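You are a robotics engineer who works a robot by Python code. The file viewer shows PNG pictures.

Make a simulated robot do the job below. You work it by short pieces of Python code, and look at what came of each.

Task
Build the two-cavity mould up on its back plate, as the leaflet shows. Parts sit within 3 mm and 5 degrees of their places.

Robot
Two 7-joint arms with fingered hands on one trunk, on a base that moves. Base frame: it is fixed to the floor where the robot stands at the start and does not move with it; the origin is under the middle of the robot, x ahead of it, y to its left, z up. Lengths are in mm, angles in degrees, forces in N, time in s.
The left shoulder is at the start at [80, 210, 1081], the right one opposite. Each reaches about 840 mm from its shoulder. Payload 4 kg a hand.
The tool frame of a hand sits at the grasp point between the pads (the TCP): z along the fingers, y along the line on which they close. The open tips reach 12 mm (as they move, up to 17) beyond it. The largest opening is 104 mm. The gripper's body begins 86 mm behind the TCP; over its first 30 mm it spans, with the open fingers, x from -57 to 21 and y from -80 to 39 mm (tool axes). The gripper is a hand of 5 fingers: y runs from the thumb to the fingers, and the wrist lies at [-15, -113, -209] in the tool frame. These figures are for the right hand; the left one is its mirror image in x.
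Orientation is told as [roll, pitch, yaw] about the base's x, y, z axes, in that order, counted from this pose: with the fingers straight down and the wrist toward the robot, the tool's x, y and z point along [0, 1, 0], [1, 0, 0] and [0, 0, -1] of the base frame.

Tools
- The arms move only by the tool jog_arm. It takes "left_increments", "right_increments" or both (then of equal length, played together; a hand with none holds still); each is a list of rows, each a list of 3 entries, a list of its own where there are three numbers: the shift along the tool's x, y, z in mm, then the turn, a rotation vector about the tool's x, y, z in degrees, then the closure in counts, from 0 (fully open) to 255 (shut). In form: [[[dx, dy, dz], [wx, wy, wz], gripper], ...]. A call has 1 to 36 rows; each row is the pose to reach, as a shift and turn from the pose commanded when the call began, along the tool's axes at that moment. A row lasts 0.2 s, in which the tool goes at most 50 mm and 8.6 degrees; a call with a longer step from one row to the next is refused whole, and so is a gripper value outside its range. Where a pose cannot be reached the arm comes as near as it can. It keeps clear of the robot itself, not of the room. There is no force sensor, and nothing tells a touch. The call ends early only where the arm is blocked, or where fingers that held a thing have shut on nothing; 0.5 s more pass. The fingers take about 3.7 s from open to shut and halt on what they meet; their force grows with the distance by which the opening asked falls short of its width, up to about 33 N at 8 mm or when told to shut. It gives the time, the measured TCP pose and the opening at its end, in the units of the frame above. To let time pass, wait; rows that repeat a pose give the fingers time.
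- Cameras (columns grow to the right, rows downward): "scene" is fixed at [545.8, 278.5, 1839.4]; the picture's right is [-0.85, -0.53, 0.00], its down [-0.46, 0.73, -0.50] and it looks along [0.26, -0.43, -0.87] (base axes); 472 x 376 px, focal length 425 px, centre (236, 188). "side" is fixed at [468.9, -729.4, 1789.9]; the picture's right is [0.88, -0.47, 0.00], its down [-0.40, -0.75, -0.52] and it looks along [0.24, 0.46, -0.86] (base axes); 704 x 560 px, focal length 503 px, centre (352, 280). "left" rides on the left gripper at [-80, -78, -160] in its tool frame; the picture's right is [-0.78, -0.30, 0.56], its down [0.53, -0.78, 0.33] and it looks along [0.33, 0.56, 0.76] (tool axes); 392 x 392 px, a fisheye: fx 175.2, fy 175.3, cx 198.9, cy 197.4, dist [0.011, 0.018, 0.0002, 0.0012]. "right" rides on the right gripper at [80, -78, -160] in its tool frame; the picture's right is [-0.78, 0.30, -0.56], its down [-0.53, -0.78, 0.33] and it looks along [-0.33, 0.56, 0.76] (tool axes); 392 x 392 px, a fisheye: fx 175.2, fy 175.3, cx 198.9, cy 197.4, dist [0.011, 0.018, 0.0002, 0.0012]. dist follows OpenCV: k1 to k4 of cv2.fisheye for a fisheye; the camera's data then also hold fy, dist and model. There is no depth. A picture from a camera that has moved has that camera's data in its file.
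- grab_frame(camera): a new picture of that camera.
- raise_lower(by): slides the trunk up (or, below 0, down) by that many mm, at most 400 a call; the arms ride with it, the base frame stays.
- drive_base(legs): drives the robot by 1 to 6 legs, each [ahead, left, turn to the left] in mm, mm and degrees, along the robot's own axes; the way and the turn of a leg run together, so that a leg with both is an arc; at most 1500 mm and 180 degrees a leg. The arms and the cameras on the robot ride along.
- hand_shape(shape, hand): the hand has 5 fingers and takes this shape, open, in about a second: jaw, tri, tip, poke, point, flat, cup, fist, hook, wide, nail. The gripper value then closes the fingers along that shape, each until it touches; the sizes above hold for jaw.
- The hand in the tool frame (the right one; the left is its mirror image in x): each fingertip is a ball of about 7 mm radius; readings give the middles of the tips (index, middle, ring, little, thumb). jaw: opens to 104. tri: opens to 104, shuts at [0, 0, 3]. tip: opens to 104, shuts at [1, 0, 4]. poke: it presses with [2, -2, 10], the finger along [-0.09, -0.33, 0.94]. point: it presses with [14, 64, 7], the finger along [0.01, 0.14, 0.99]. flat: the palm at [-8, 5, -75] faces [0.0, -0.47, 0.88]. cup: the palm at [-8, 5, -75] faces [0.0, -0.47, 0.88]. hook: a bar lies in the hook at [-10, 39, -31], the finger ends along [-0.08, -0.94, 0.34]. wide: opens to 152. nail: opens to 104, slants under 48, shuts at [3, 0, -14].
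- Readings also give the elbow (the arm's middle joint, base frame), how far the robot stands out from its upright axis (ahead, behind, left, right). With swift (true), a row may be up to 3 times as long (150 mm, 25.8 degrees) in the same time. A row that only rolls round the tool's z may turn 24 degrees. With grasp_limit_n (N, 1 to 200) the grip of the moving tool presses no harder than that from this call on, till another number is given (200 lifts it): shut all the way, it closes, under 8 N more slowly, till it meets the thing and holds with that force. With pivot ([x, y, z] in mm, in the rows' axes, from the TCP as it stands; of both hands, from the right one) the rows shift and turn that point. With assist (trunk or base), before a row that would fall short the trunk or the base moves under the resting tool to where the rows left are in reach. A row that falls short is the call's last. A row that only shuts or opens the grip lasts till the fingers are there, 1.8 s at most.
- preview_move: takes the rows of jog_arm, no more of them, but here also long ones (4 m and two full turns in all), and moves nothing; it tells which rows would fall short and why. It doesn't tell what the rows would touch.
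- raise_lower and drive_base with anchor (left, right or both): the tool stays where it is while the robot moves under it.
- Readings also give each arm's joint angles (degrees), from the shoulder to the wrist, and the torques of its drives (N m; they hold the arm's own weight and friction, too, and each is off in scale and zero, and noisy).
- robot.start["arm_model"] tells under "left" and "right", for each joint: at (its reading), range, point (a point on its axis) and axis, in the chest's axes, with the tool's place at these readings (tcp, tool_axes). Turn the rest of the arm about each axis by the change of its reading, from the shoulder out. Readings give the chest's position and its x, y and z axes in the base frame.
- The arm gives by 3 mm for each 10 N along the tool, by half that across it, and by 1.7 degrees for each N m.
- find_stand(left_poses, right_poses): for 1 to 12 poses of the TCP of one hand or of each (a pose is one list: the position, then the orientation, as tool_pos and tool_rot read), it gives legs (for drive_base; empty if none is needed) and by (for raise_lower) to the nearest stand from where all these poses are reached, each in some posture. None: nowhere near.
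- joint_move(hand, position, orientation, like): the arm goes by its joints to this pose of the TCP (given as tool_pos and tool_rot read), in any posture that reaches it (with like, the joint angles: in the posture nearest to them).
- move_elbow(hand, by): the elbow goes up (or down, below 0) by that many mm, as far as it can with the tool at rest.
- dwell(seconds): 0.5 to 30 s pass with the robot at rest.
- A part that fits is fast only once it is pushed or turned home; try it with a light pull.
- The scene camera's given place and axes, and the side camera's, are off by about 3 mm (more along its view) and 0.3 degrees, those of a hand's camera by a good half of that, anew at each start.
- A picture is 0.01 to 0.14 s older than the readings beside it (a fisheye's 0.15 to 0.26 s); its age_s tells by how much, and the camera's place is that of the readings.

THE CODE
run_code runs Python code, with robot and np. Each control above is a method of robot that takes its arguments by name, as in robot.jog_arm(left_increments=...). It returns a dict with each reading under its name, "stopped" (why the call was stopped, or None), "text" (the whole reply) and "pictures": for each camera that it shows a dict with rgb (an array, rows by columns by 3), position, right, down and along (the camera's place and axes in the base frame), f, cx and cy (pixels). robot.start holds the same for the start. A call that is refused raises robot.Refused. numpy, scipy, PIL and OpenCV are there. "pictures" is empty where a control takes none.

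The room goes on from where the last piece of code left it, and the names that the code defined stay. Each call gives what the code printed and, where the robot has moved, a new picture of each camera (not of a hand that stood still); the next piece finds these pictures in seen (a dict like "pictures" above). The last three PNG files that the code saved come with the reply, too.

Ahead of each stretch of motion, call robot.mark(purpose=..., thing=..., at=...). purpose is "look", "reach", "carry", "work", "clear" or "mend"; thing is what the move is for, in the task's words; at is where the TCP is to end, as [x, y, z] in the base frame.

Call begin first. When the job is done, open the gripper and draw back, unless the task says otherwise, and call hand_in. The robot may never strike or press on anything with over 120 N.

Request:
begin()

```text
The code runs in /workdir/runs/start0.
time: 0.0
left_tool_pos: [545.0, 150.4, 1159.3]
left_tool_rot: [0.0, 0.1, 0.0]
left_grip_width: 103.7
left_shape: jaw
left_fingertips: [[-5.6, 57.8, 3.3], [11.0, 58.9, 3.5], [28.3, 59.1, -0.4], [42.2, 56.9, -19.3], [-0.1, -58.8, 1.8]]
left_joint angles: [-32.6, 99.9, 33.6, 74.4, -56.6, -115.5, -24.9]
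left_joint torques: [0.76, 13.69, -2.96, 0.54, 0.4, 0.78, 0.02]
left_elbow: [325.4, 40.4, 1114.7]
right_tool_pos: [493.1, -328.0, 1153.0]
right_tool_rot: [0.1, 0.2, 0.0]
right_grip_width: 103.8
right_shape: jaw
right_fingertips: [[6.8, 58.4, 2.9], [-10.9, 58.4, 4.2], [-27.8, 58.7, 0.0], [-43.4, 57.7, -18.7], [0.5, -58.9, 2.9]]
right_joint angles: [50.7, 98.3, -31.5, 80.9, 68.2, -115.4, 19.4]
right_joint torques: [-1.17, 12.26, 3.54, -0.64, -0.35, 0.82, -0.26]
right_elbow: [260.1, -451.0, 1108.7]
trunk travel left (down, up): [-456.0, 384.0]
robot x, y, heading: [-0.5, 0.9, -0.1]
stands out: [622.0, 270.0, 298.0, 521.0]
chest position: [3.1, -1.5, 1082.0]
chest axes: [[1.0, 0.0, -0.0029], [0.0, 1.0, 0.0012], [0.0029, -0.0012, 1.0]]
at 0 s; pictures: scene, right, left, side
```

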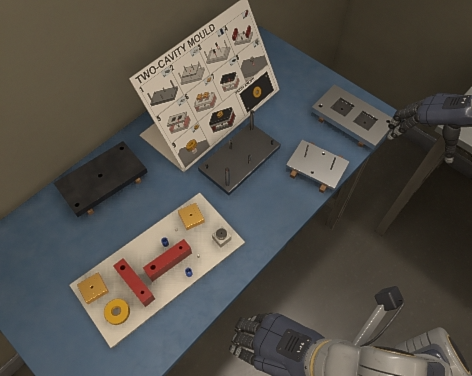

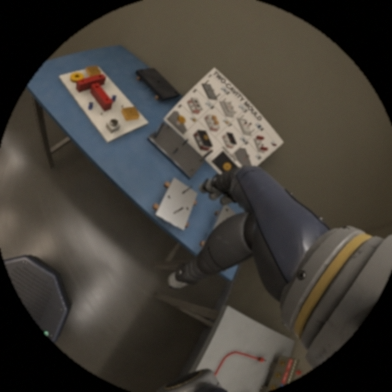

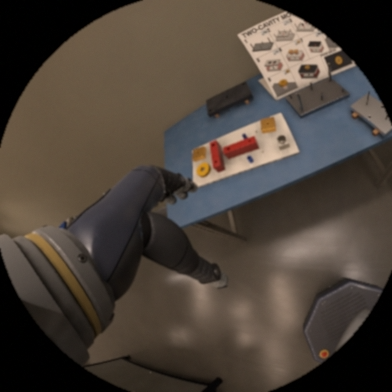

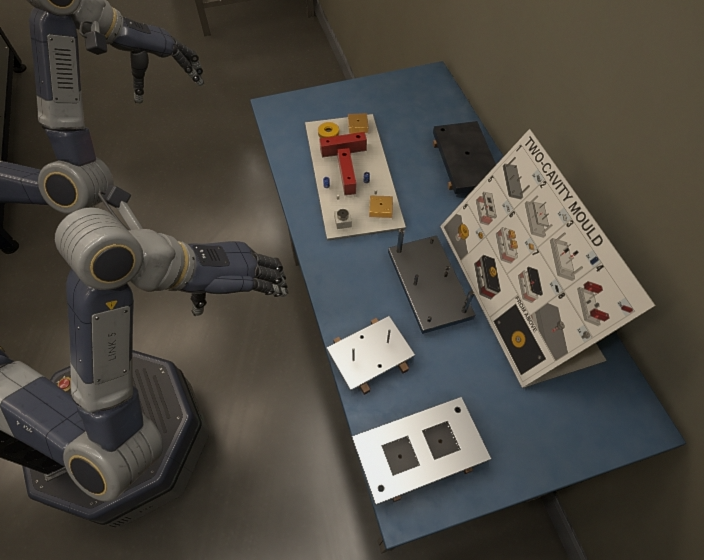

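```python
from PIL import Image
import cv2, os
print(robot.start.keys())
P=robot.start['pictures']
for k,v in P.items():
    print(k,{kk:(vv if kk!='rgb' else vv.shape) for kk,vv in v.items()})
print(robot.start['arm_model'])
def crop(img,box,s,name):
    im=Image.fromarray(img).crop(box)
    im=im.resize((int(im.width*s),int(im.height*s)),Image.LANCZOS); im.save(name)
crop(P['scene']['rgb'],(120,0,290,180),6,'a.png')
crop(P['side']['rgb'],(430,120,670,400),4,'b.png')
print(os.listdir('.'))
```

```text
dict_keys(['stopped', 'text', 'time', 'left_tool_pos', 'left_tool_rot', 'left_grip_width', 'left_shape', 'left_fingertips', 'left_joint angles', 'left_joint torques', 'left_elbow', 'right_tool_pos', 'right_tool_rot', 'right_grip_width', 'right_shape', 'right_fingertips', 'right_joint angles', 'right_joint torques', 'right_elbow', 'trunk travel left (down, up)', 'robot x, y, heading', 'stands out', 'chest position', 'chest axes', 'pictures', 'arm_model'])
scene {'position': array([ 545.8,  278.5, 1839.4]), 'right': array([-0.8487, -0.5288,  0.    ]), 'down': array([-0.4577,  0.7346, -0.5009]), 'along': array([ 0.2649, -0.4251, -0.8655]), 'f': 424.9, 'cx': 236.0, 'cy': 188.0, 'age_s': 0.06, 'rgb': (376, 472, 3)}
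right {'position': array([ 415.3, -246.3, 1313.8]), 'right': array([ 0.2974, -0.7759,  0.5564]), 'down': array([-0.7765, -0.5356, -0.3319]), 'along': array([ 0.5556, -0.3333, -0.7618]), 'f': 175.2, 'cx': 198.9, 'cy': 197.4, 'fy': 175.3, 'dist': array([0.011 , 0.018 , 0.0002, 0.0012]), 'model': 'fisheye', 'age_s': 0.172, 'rgb': (392, 392, 3)}
left {'position': array([ 468.2,   70.5, 1318. ]), 'right': array([-0.2958, -0.7772, -0.5555]), 'down': array([-0.7775,  0.5337, -0.3327]), 'along': array([ 0.555 ,  0.3334, -0.762 ]), 'f': 175.2, 'cx': 198.9, 'cy': 197.4, 'fy': 175.3, 'dist': array([0.011 , 0.018 , 0.0002, 0.0012]), 'model': 'fisheye', 'age_s': 0.165, 'rgb': (392, 392, 3)}
side {'position': array([ 468.9, -729.4, 1789.9]), 'right': array([ 0.8817, -0.4717,  0.    ]), 'down': array([-0.4036, -0.7543, -0.5178]), 'along': array([ 0.2443,  0.4566, -0.8555]), 'f': 502.7, 'cx': 352.0, 'cy': 280.0, 'age_s': 0.051, 'rgb': (560, 704, 3)}
{'left': {'at': [-32.65, 99.91, 33.59, 74.41, -56.61, -115.45, -24.9], 'range': [[-107.0, 107.0], [-66.0, 124.0], [-147.0, 147.0], [2.0, 147.0], [-164.0, 164.0], [-115.0, 115.0], [-172.0, 172.0]], 'point': [[76.7, 211.4, 70.1], [76.9, 211.3, 0.1], [151.5, 163.5, 15.8], [322.1, 41.1, 36.2], [344.6, 90.8, 117.6], [424.5, 168.6, 288.5], [466.9, 168.6, 232.7]], 'axis': [[-0.0029, 0.0012, 1.0], [-0.5394, -0.842, -0.0005], [-0.8289, 0.5312, -0.1752], [-0.5311, -0.6494, 0.5442], [-0.3916, -0.3814, -0.8374], [0.335, -0.9067, 0.2563], [-0.6056, 0.0013, 0.7958]], 'slides': [False, False, False, False, False, False, False], 'tcp': [539.0, 153.3, 79.8], 'tool_axes': [[0.0001, 1.0, -0.0015], [1.0, -0.0001, 0.0047], [0.0047, -0.0015, -1.0]]}, 'right': {'at': [50.66, 98.31, -31.48, 80.9, 68.22, -115.41, 19.39], 'range': [[-107.0, 107.0], [-66.0, 124.0], [-147.0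, 147.0], [2.0, 147.0], [-164.0, 164.0], [-115.0, 115.0], [-172.0, 172.0]], 'point': [[76.7, -208.6, 70.6], [76.9, -208.7, 0.6], [133.3, -277.6, 13.8], [258.5, -446.8, 27.9], [287.3, -401.4, 109.9], [372.6, -340.0, 284.7], [415.0, -340.1, 229.0]], 'axis': [[0.0029, -0.0012, -1.0], [-0.7733, -0.634, -0.0015], [0.6269, -0.7651, 0.1473], [-0.7089, -0.4817, 0.5152], [0.4183, 0.301, 0.857], [0.2642, -0.943, 0.2022], [0.6054, -0.001, -0.7959]], 'slides': [False, False, False, False, False, False, False], 'tcp': [487.0, -325.3, 76.0], 'tool_axes': [[0.0, 1.0, -0.0012], [1.0, 0.0, 0.0046], [0.0046, -0.0012, -1.0]]}}
['now.json', '.link', '.new', 'a.png', '.mark', '.shown', 'printed.txt', 'pics', 'b.png']
at 0 s; pictures: a.png, b.png
```

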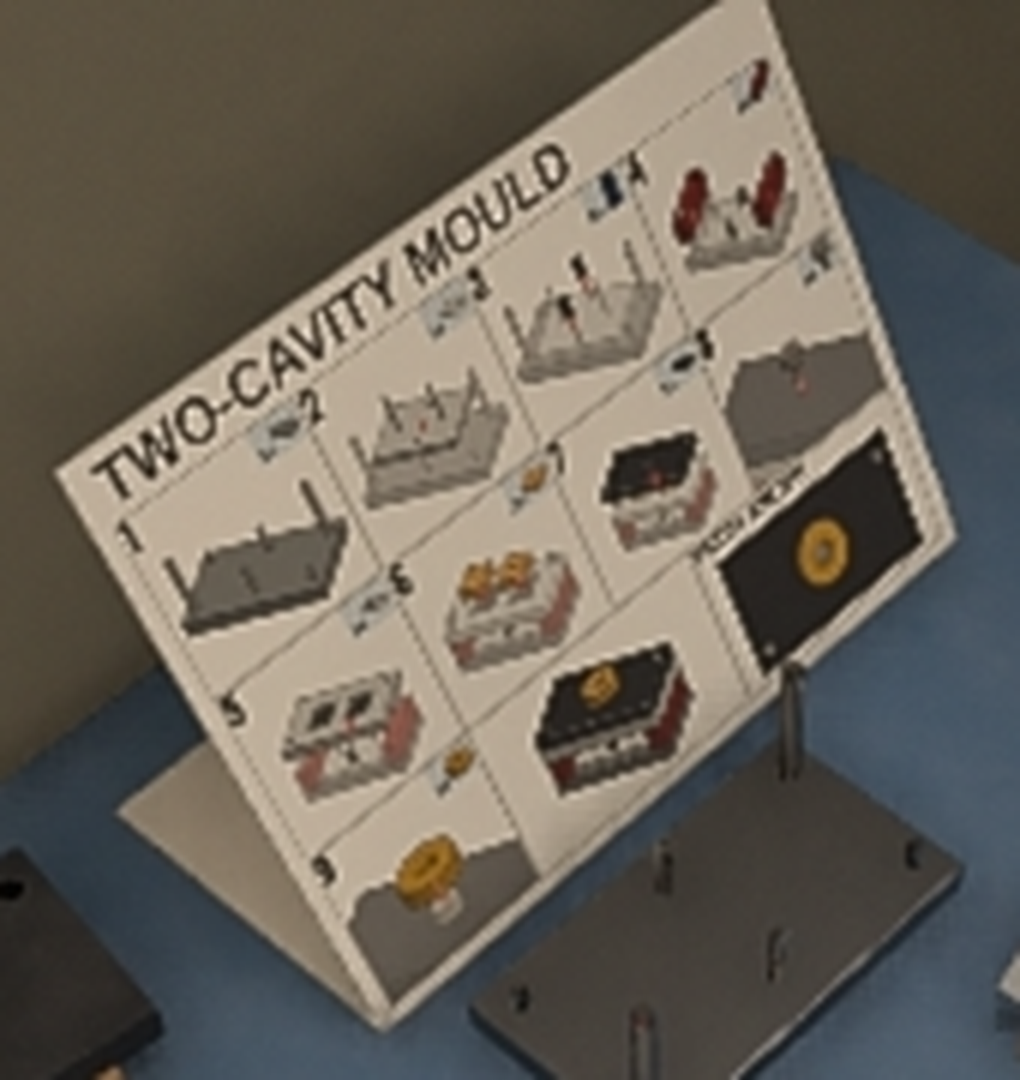

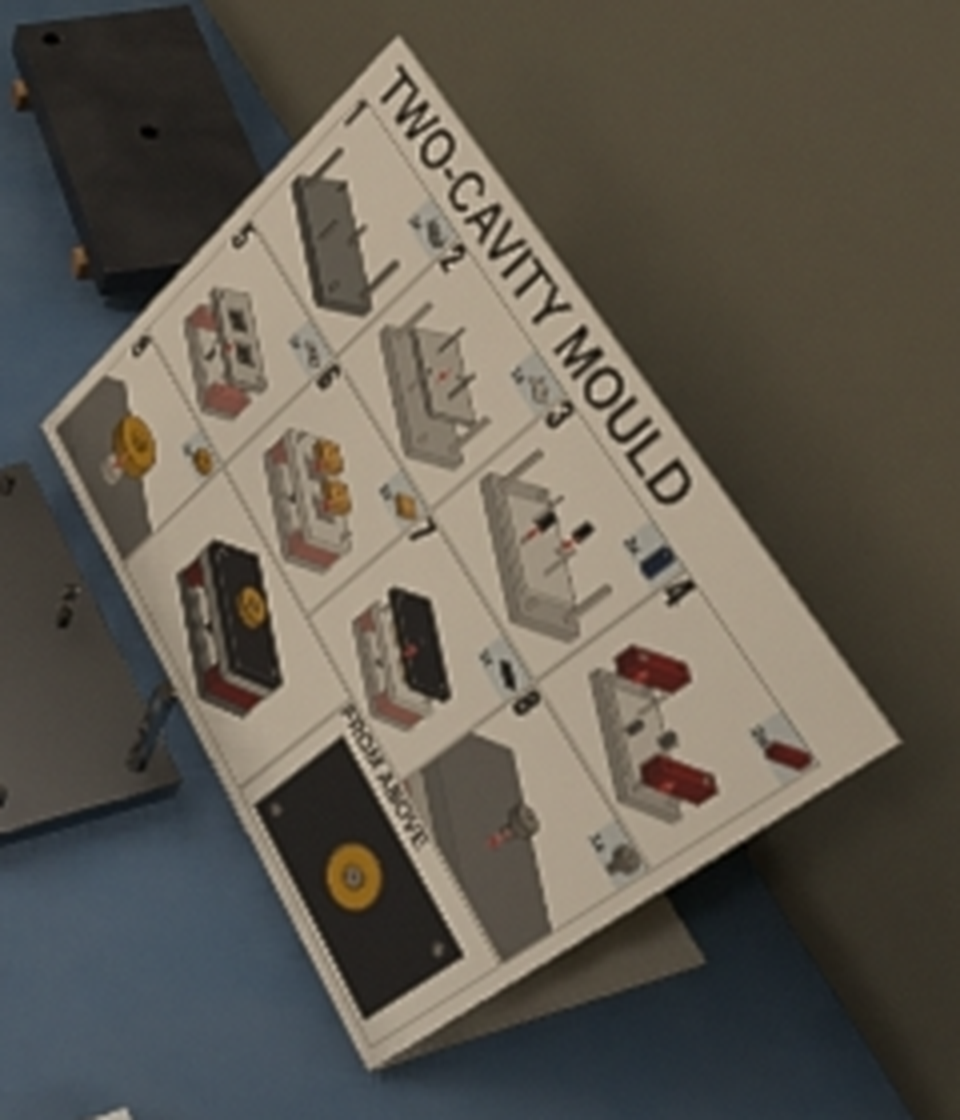

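```python
import time
def avg(cam,n=12):
    fr=[]
    for i in range(n):
        r=robot.grab_frame(camera=cam)
        p=r['pictures'][cam]; fr.append(p['rgb'].astype(np.float32))
    p=dict(p); p['frames']=fr; p['avg']=np.mean(fr,0); p['rgb']=np.clip(p['avg']+.5,0,255).astype(np.uint8)
    return p,r
t=time.time()
S0,r=avg('scene'); D0,r=avg('side')
print(time.time()-t, r['text'])
print(np.std(S0['frames'],0).mean(),np.std(D0['frames'],0).mean())
def rect(img,q,W,H,name):
    M=cv2.getPerspectiveTransform(np.float32(q),np.float32([[0,0],[W,0],[W,H],[0,H]]))
    o=cv2.warpPerspective(img,M,(W,H),flags=cv2.INTER_CUBIC); o=np.clip(o*1.25,0,255).astype(np.uint8); Image.fromarray(o).save(name)
q=np.array([[399,35],[902,742],[372,1070],[40,427]])/4+[430,120]-.5
rect(D0['avg'],q,1500,1200,'a.png')
q=np.array([[54,468],[760,-20],[958,537],[386,1031]])/6+[120,0]-.5
rect(S0['avg'],q,1500,1200,'b.png')
```

```text
5.695202112197876 taken
0.7167034 0.716512
at 0 s; pictures: a.png, b.png
```

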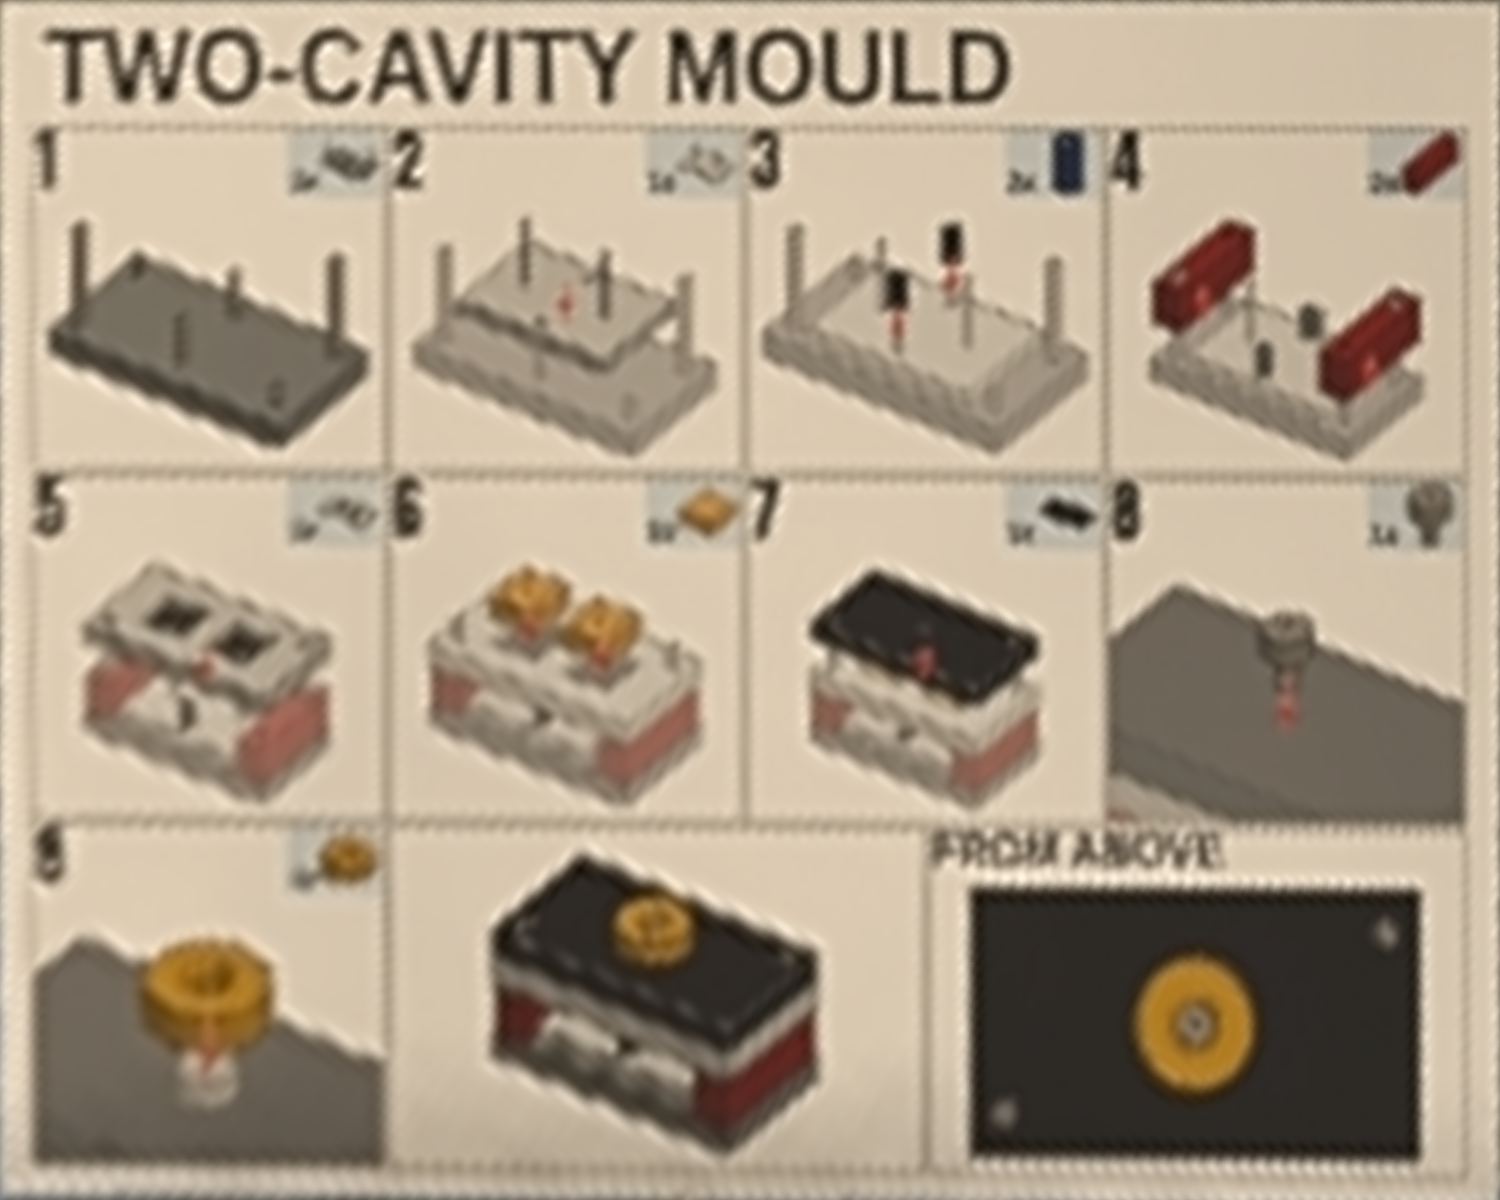

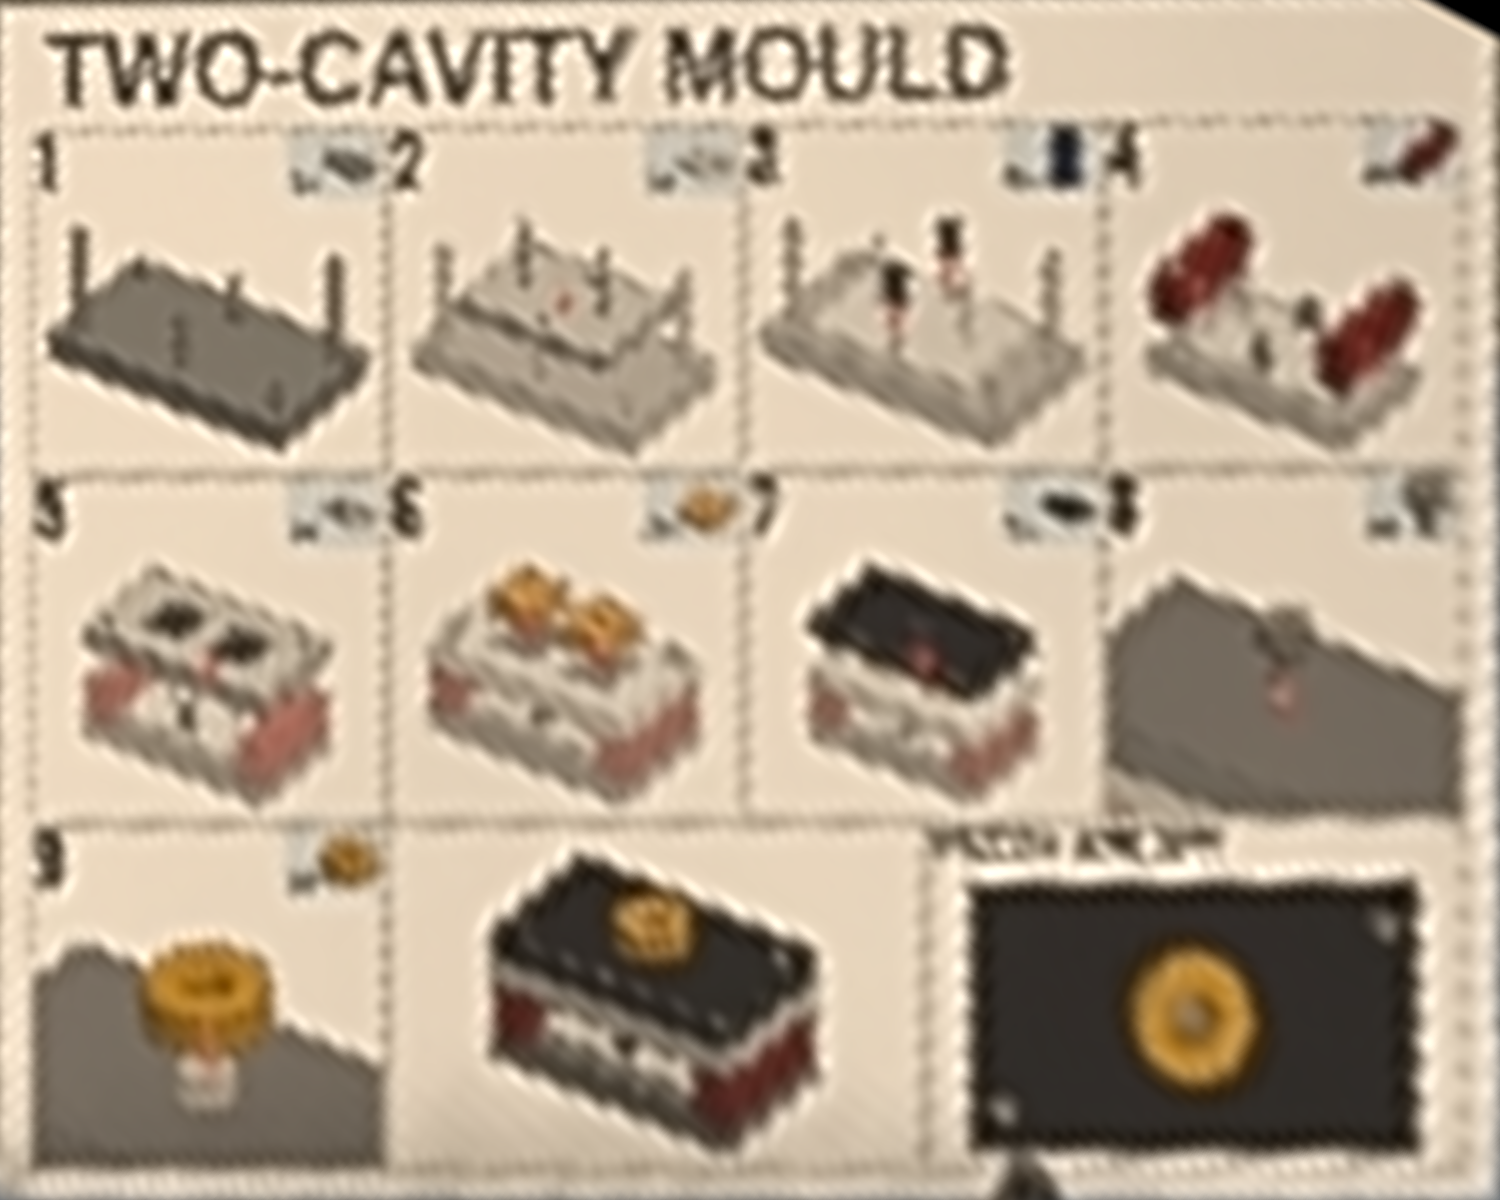

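```python
def crop(img,box,s,name,g=1.0,grid=True,interp=cv2.INTER_CUBIC,pts=None,lines=None):
    x0,y0,x1,y1=[int(v) for v in box]
    M=np.float32([[s,0,-(x0)*s+(s-1)/2],[0,s,-(y0)*s+(s-1)/2]])
    o=cv2.warpAffine(np.float32(img),M,(int((x1-x0)*s),int((y1-y0)*s)),flags=interp)
    o=(np.clip(o/255,0,1)**g*255).astype(np.uint8).copy()
    if grid:
        st=10 if s>=5 else 20
        for x in range((x0//st+1)*st,x1,st):
            cv2.line(o,(int((x-x0)*s),0),(int((x-x0)*s),8),(255,255,0),1); cv2.putText(o,str(x),(int((x-x0)*s)-12,20),0,0.4,(255,255,0),1)
        for y in range((y0//st+1)*st,y1,st):
            cv2.line(o,(0,int((y-y0)*s)),(8,int((y-y0)*s)),(255,255,0),1); cv2.putText(o,str(y),(10,int((y-y0)*s)+4),0,0.4,(255,255,0),1)
    if pts is not None:
        for p in pts:
            cv2.drawMarker(o,(int((p[0]-x0)*s),int((p[1]-y0)*s)),(0,255,0),cv2.MARKER_CROSS,9,1)
    if lines is not None:
        for L in lines:
            L=np.array(L); cv2.polylines(o,[np.int32(((L-[x0,y0])*s-.5)*16)],False,(0,255,0),1,cv2.LINE_AA,4)
    if name: Image.fromarray(o).save(name)
    return o
crop(D0['avg'],(295,105,415,245),9,'a.png',0.8)
crop(D0['avg'],(320,220,490,400),7,'b.png',0.7)
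crop(S0['avg'],(60,185,255,355),7,'c.png',0.8)
```

```text
at 0 s; pictures: a.png, b.png, c.png
```

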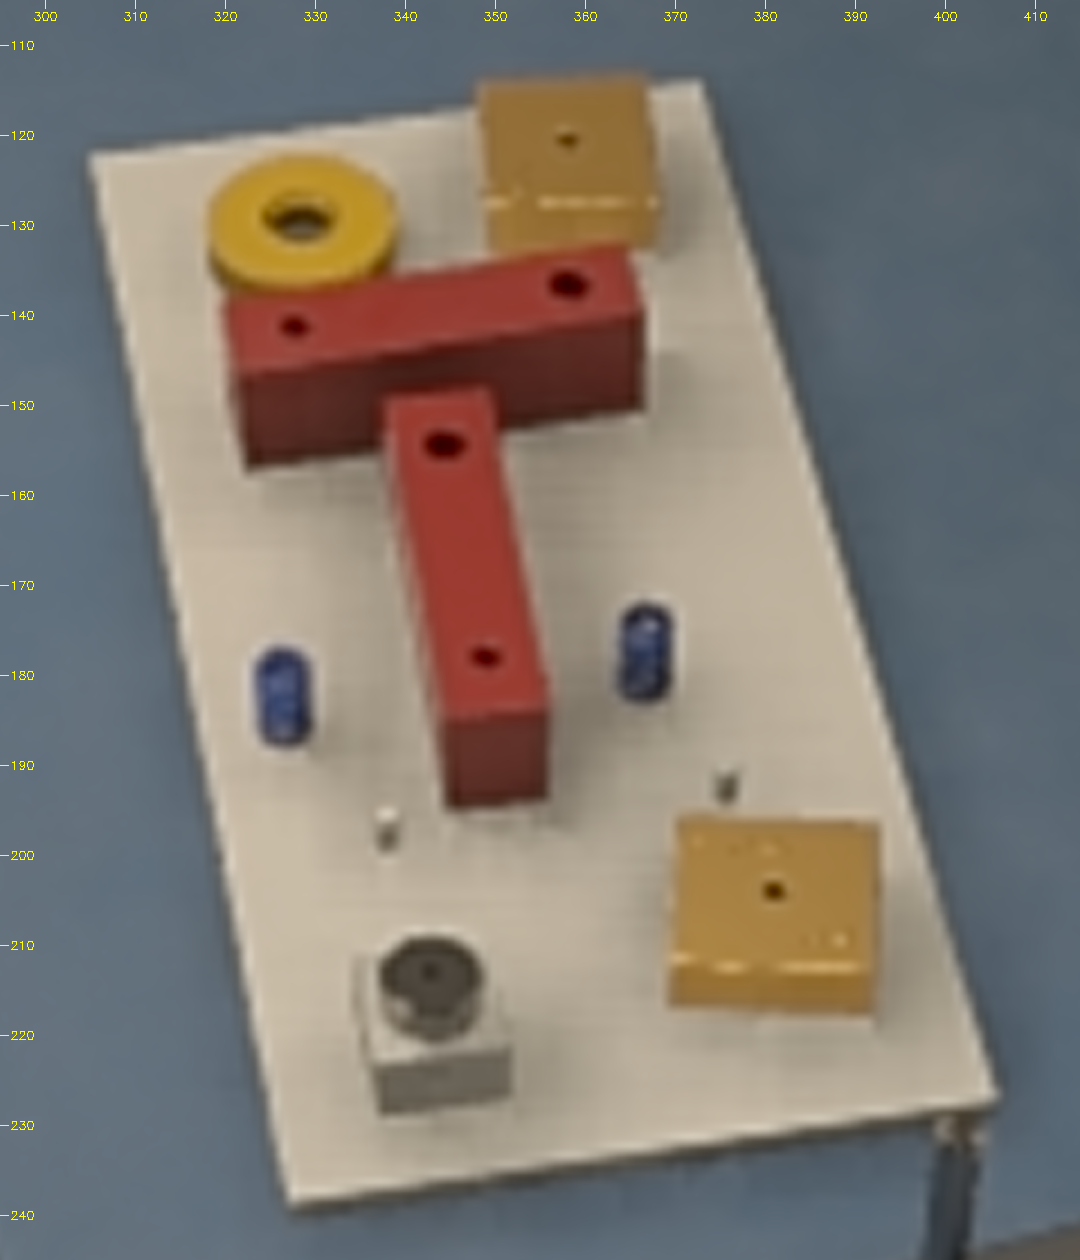

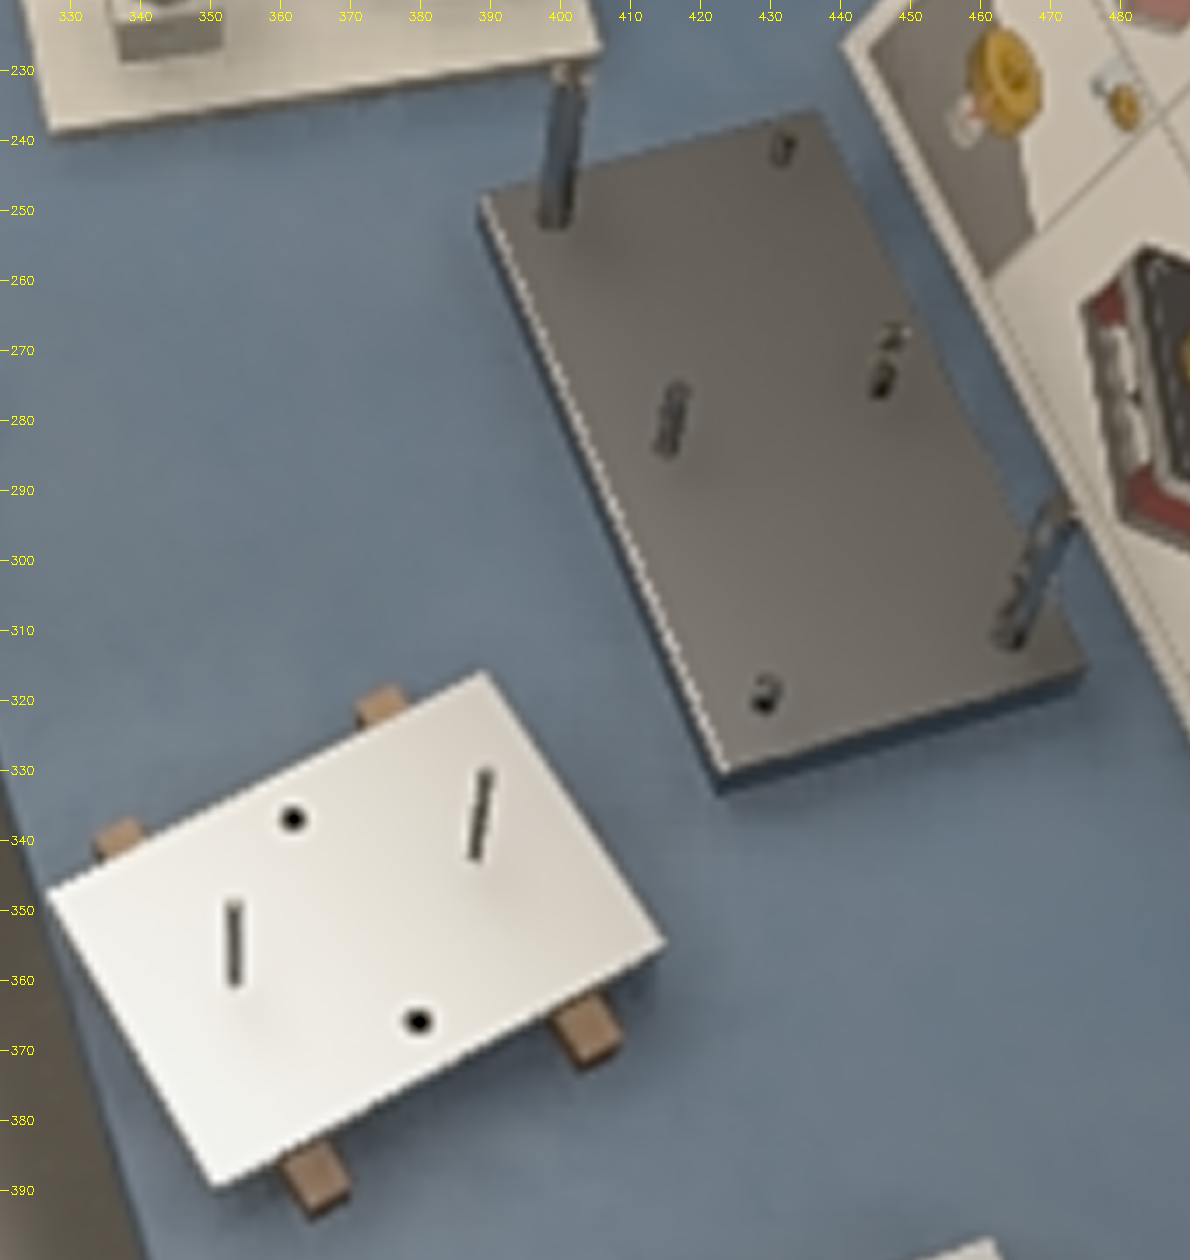

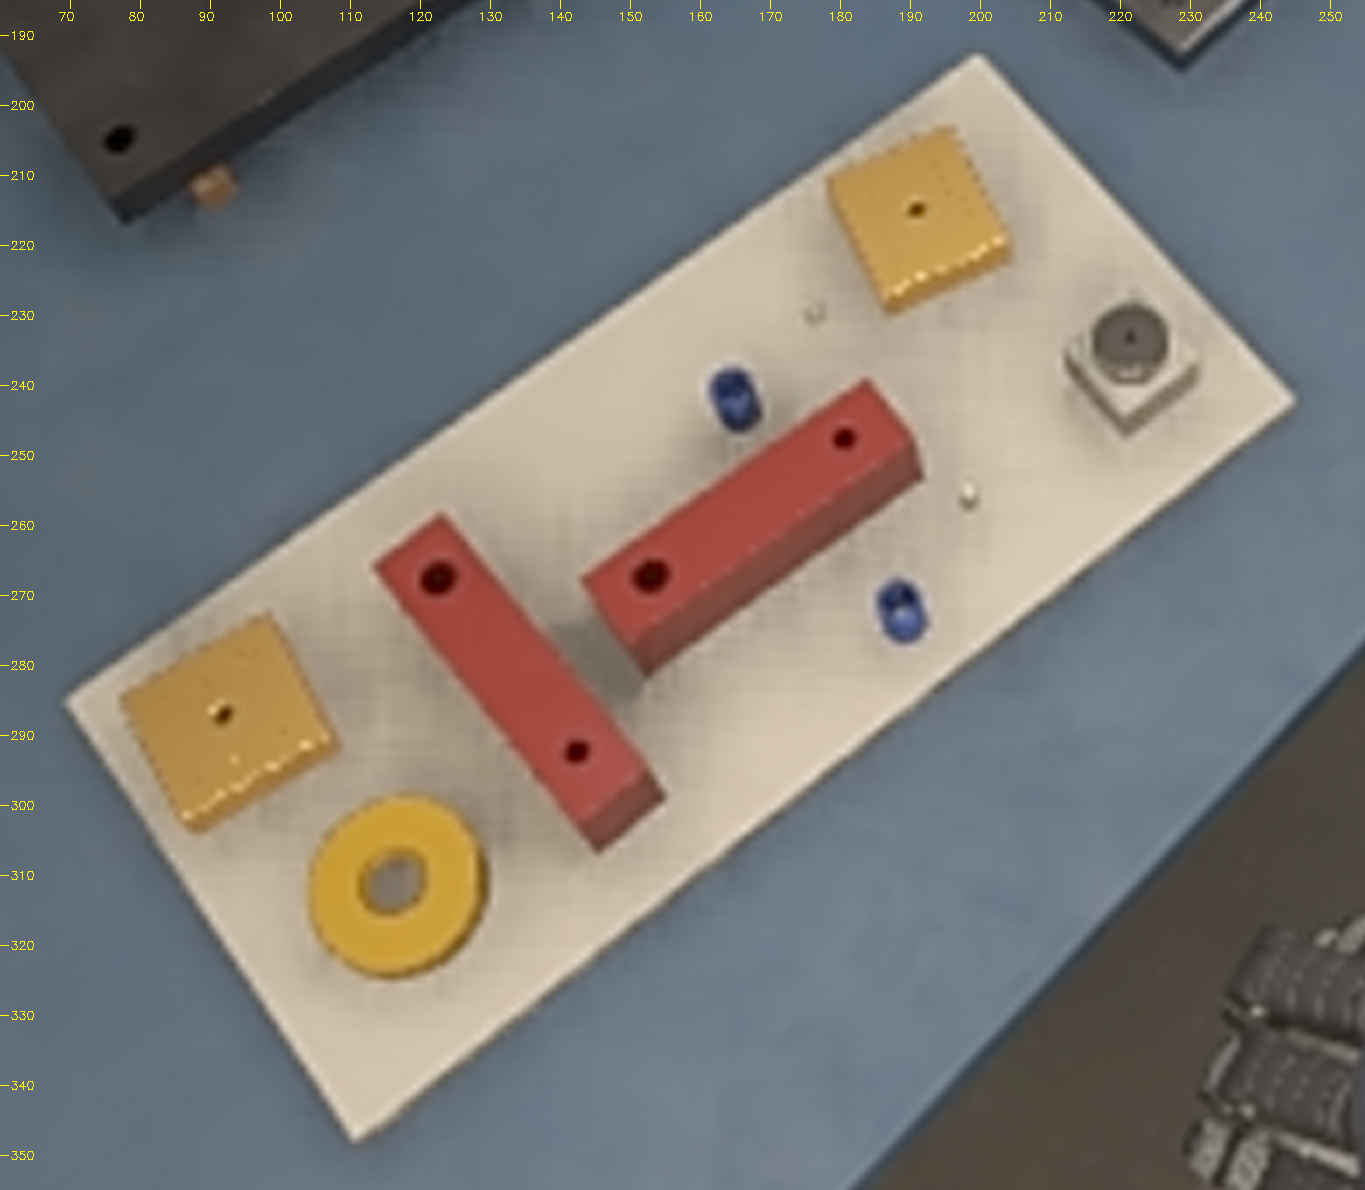

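```python
crop(S0['avg'],(190,75,400,205),7,'a.png',0.7)
crop(S0['avg'],(45,130,160,225),10,'b.png',0.6)
crop(D0['avg'],(345,385,505,515),8,'c.png',0.9)
```

```text
at 0 s; pictures: a.png, b.png, c.png
```

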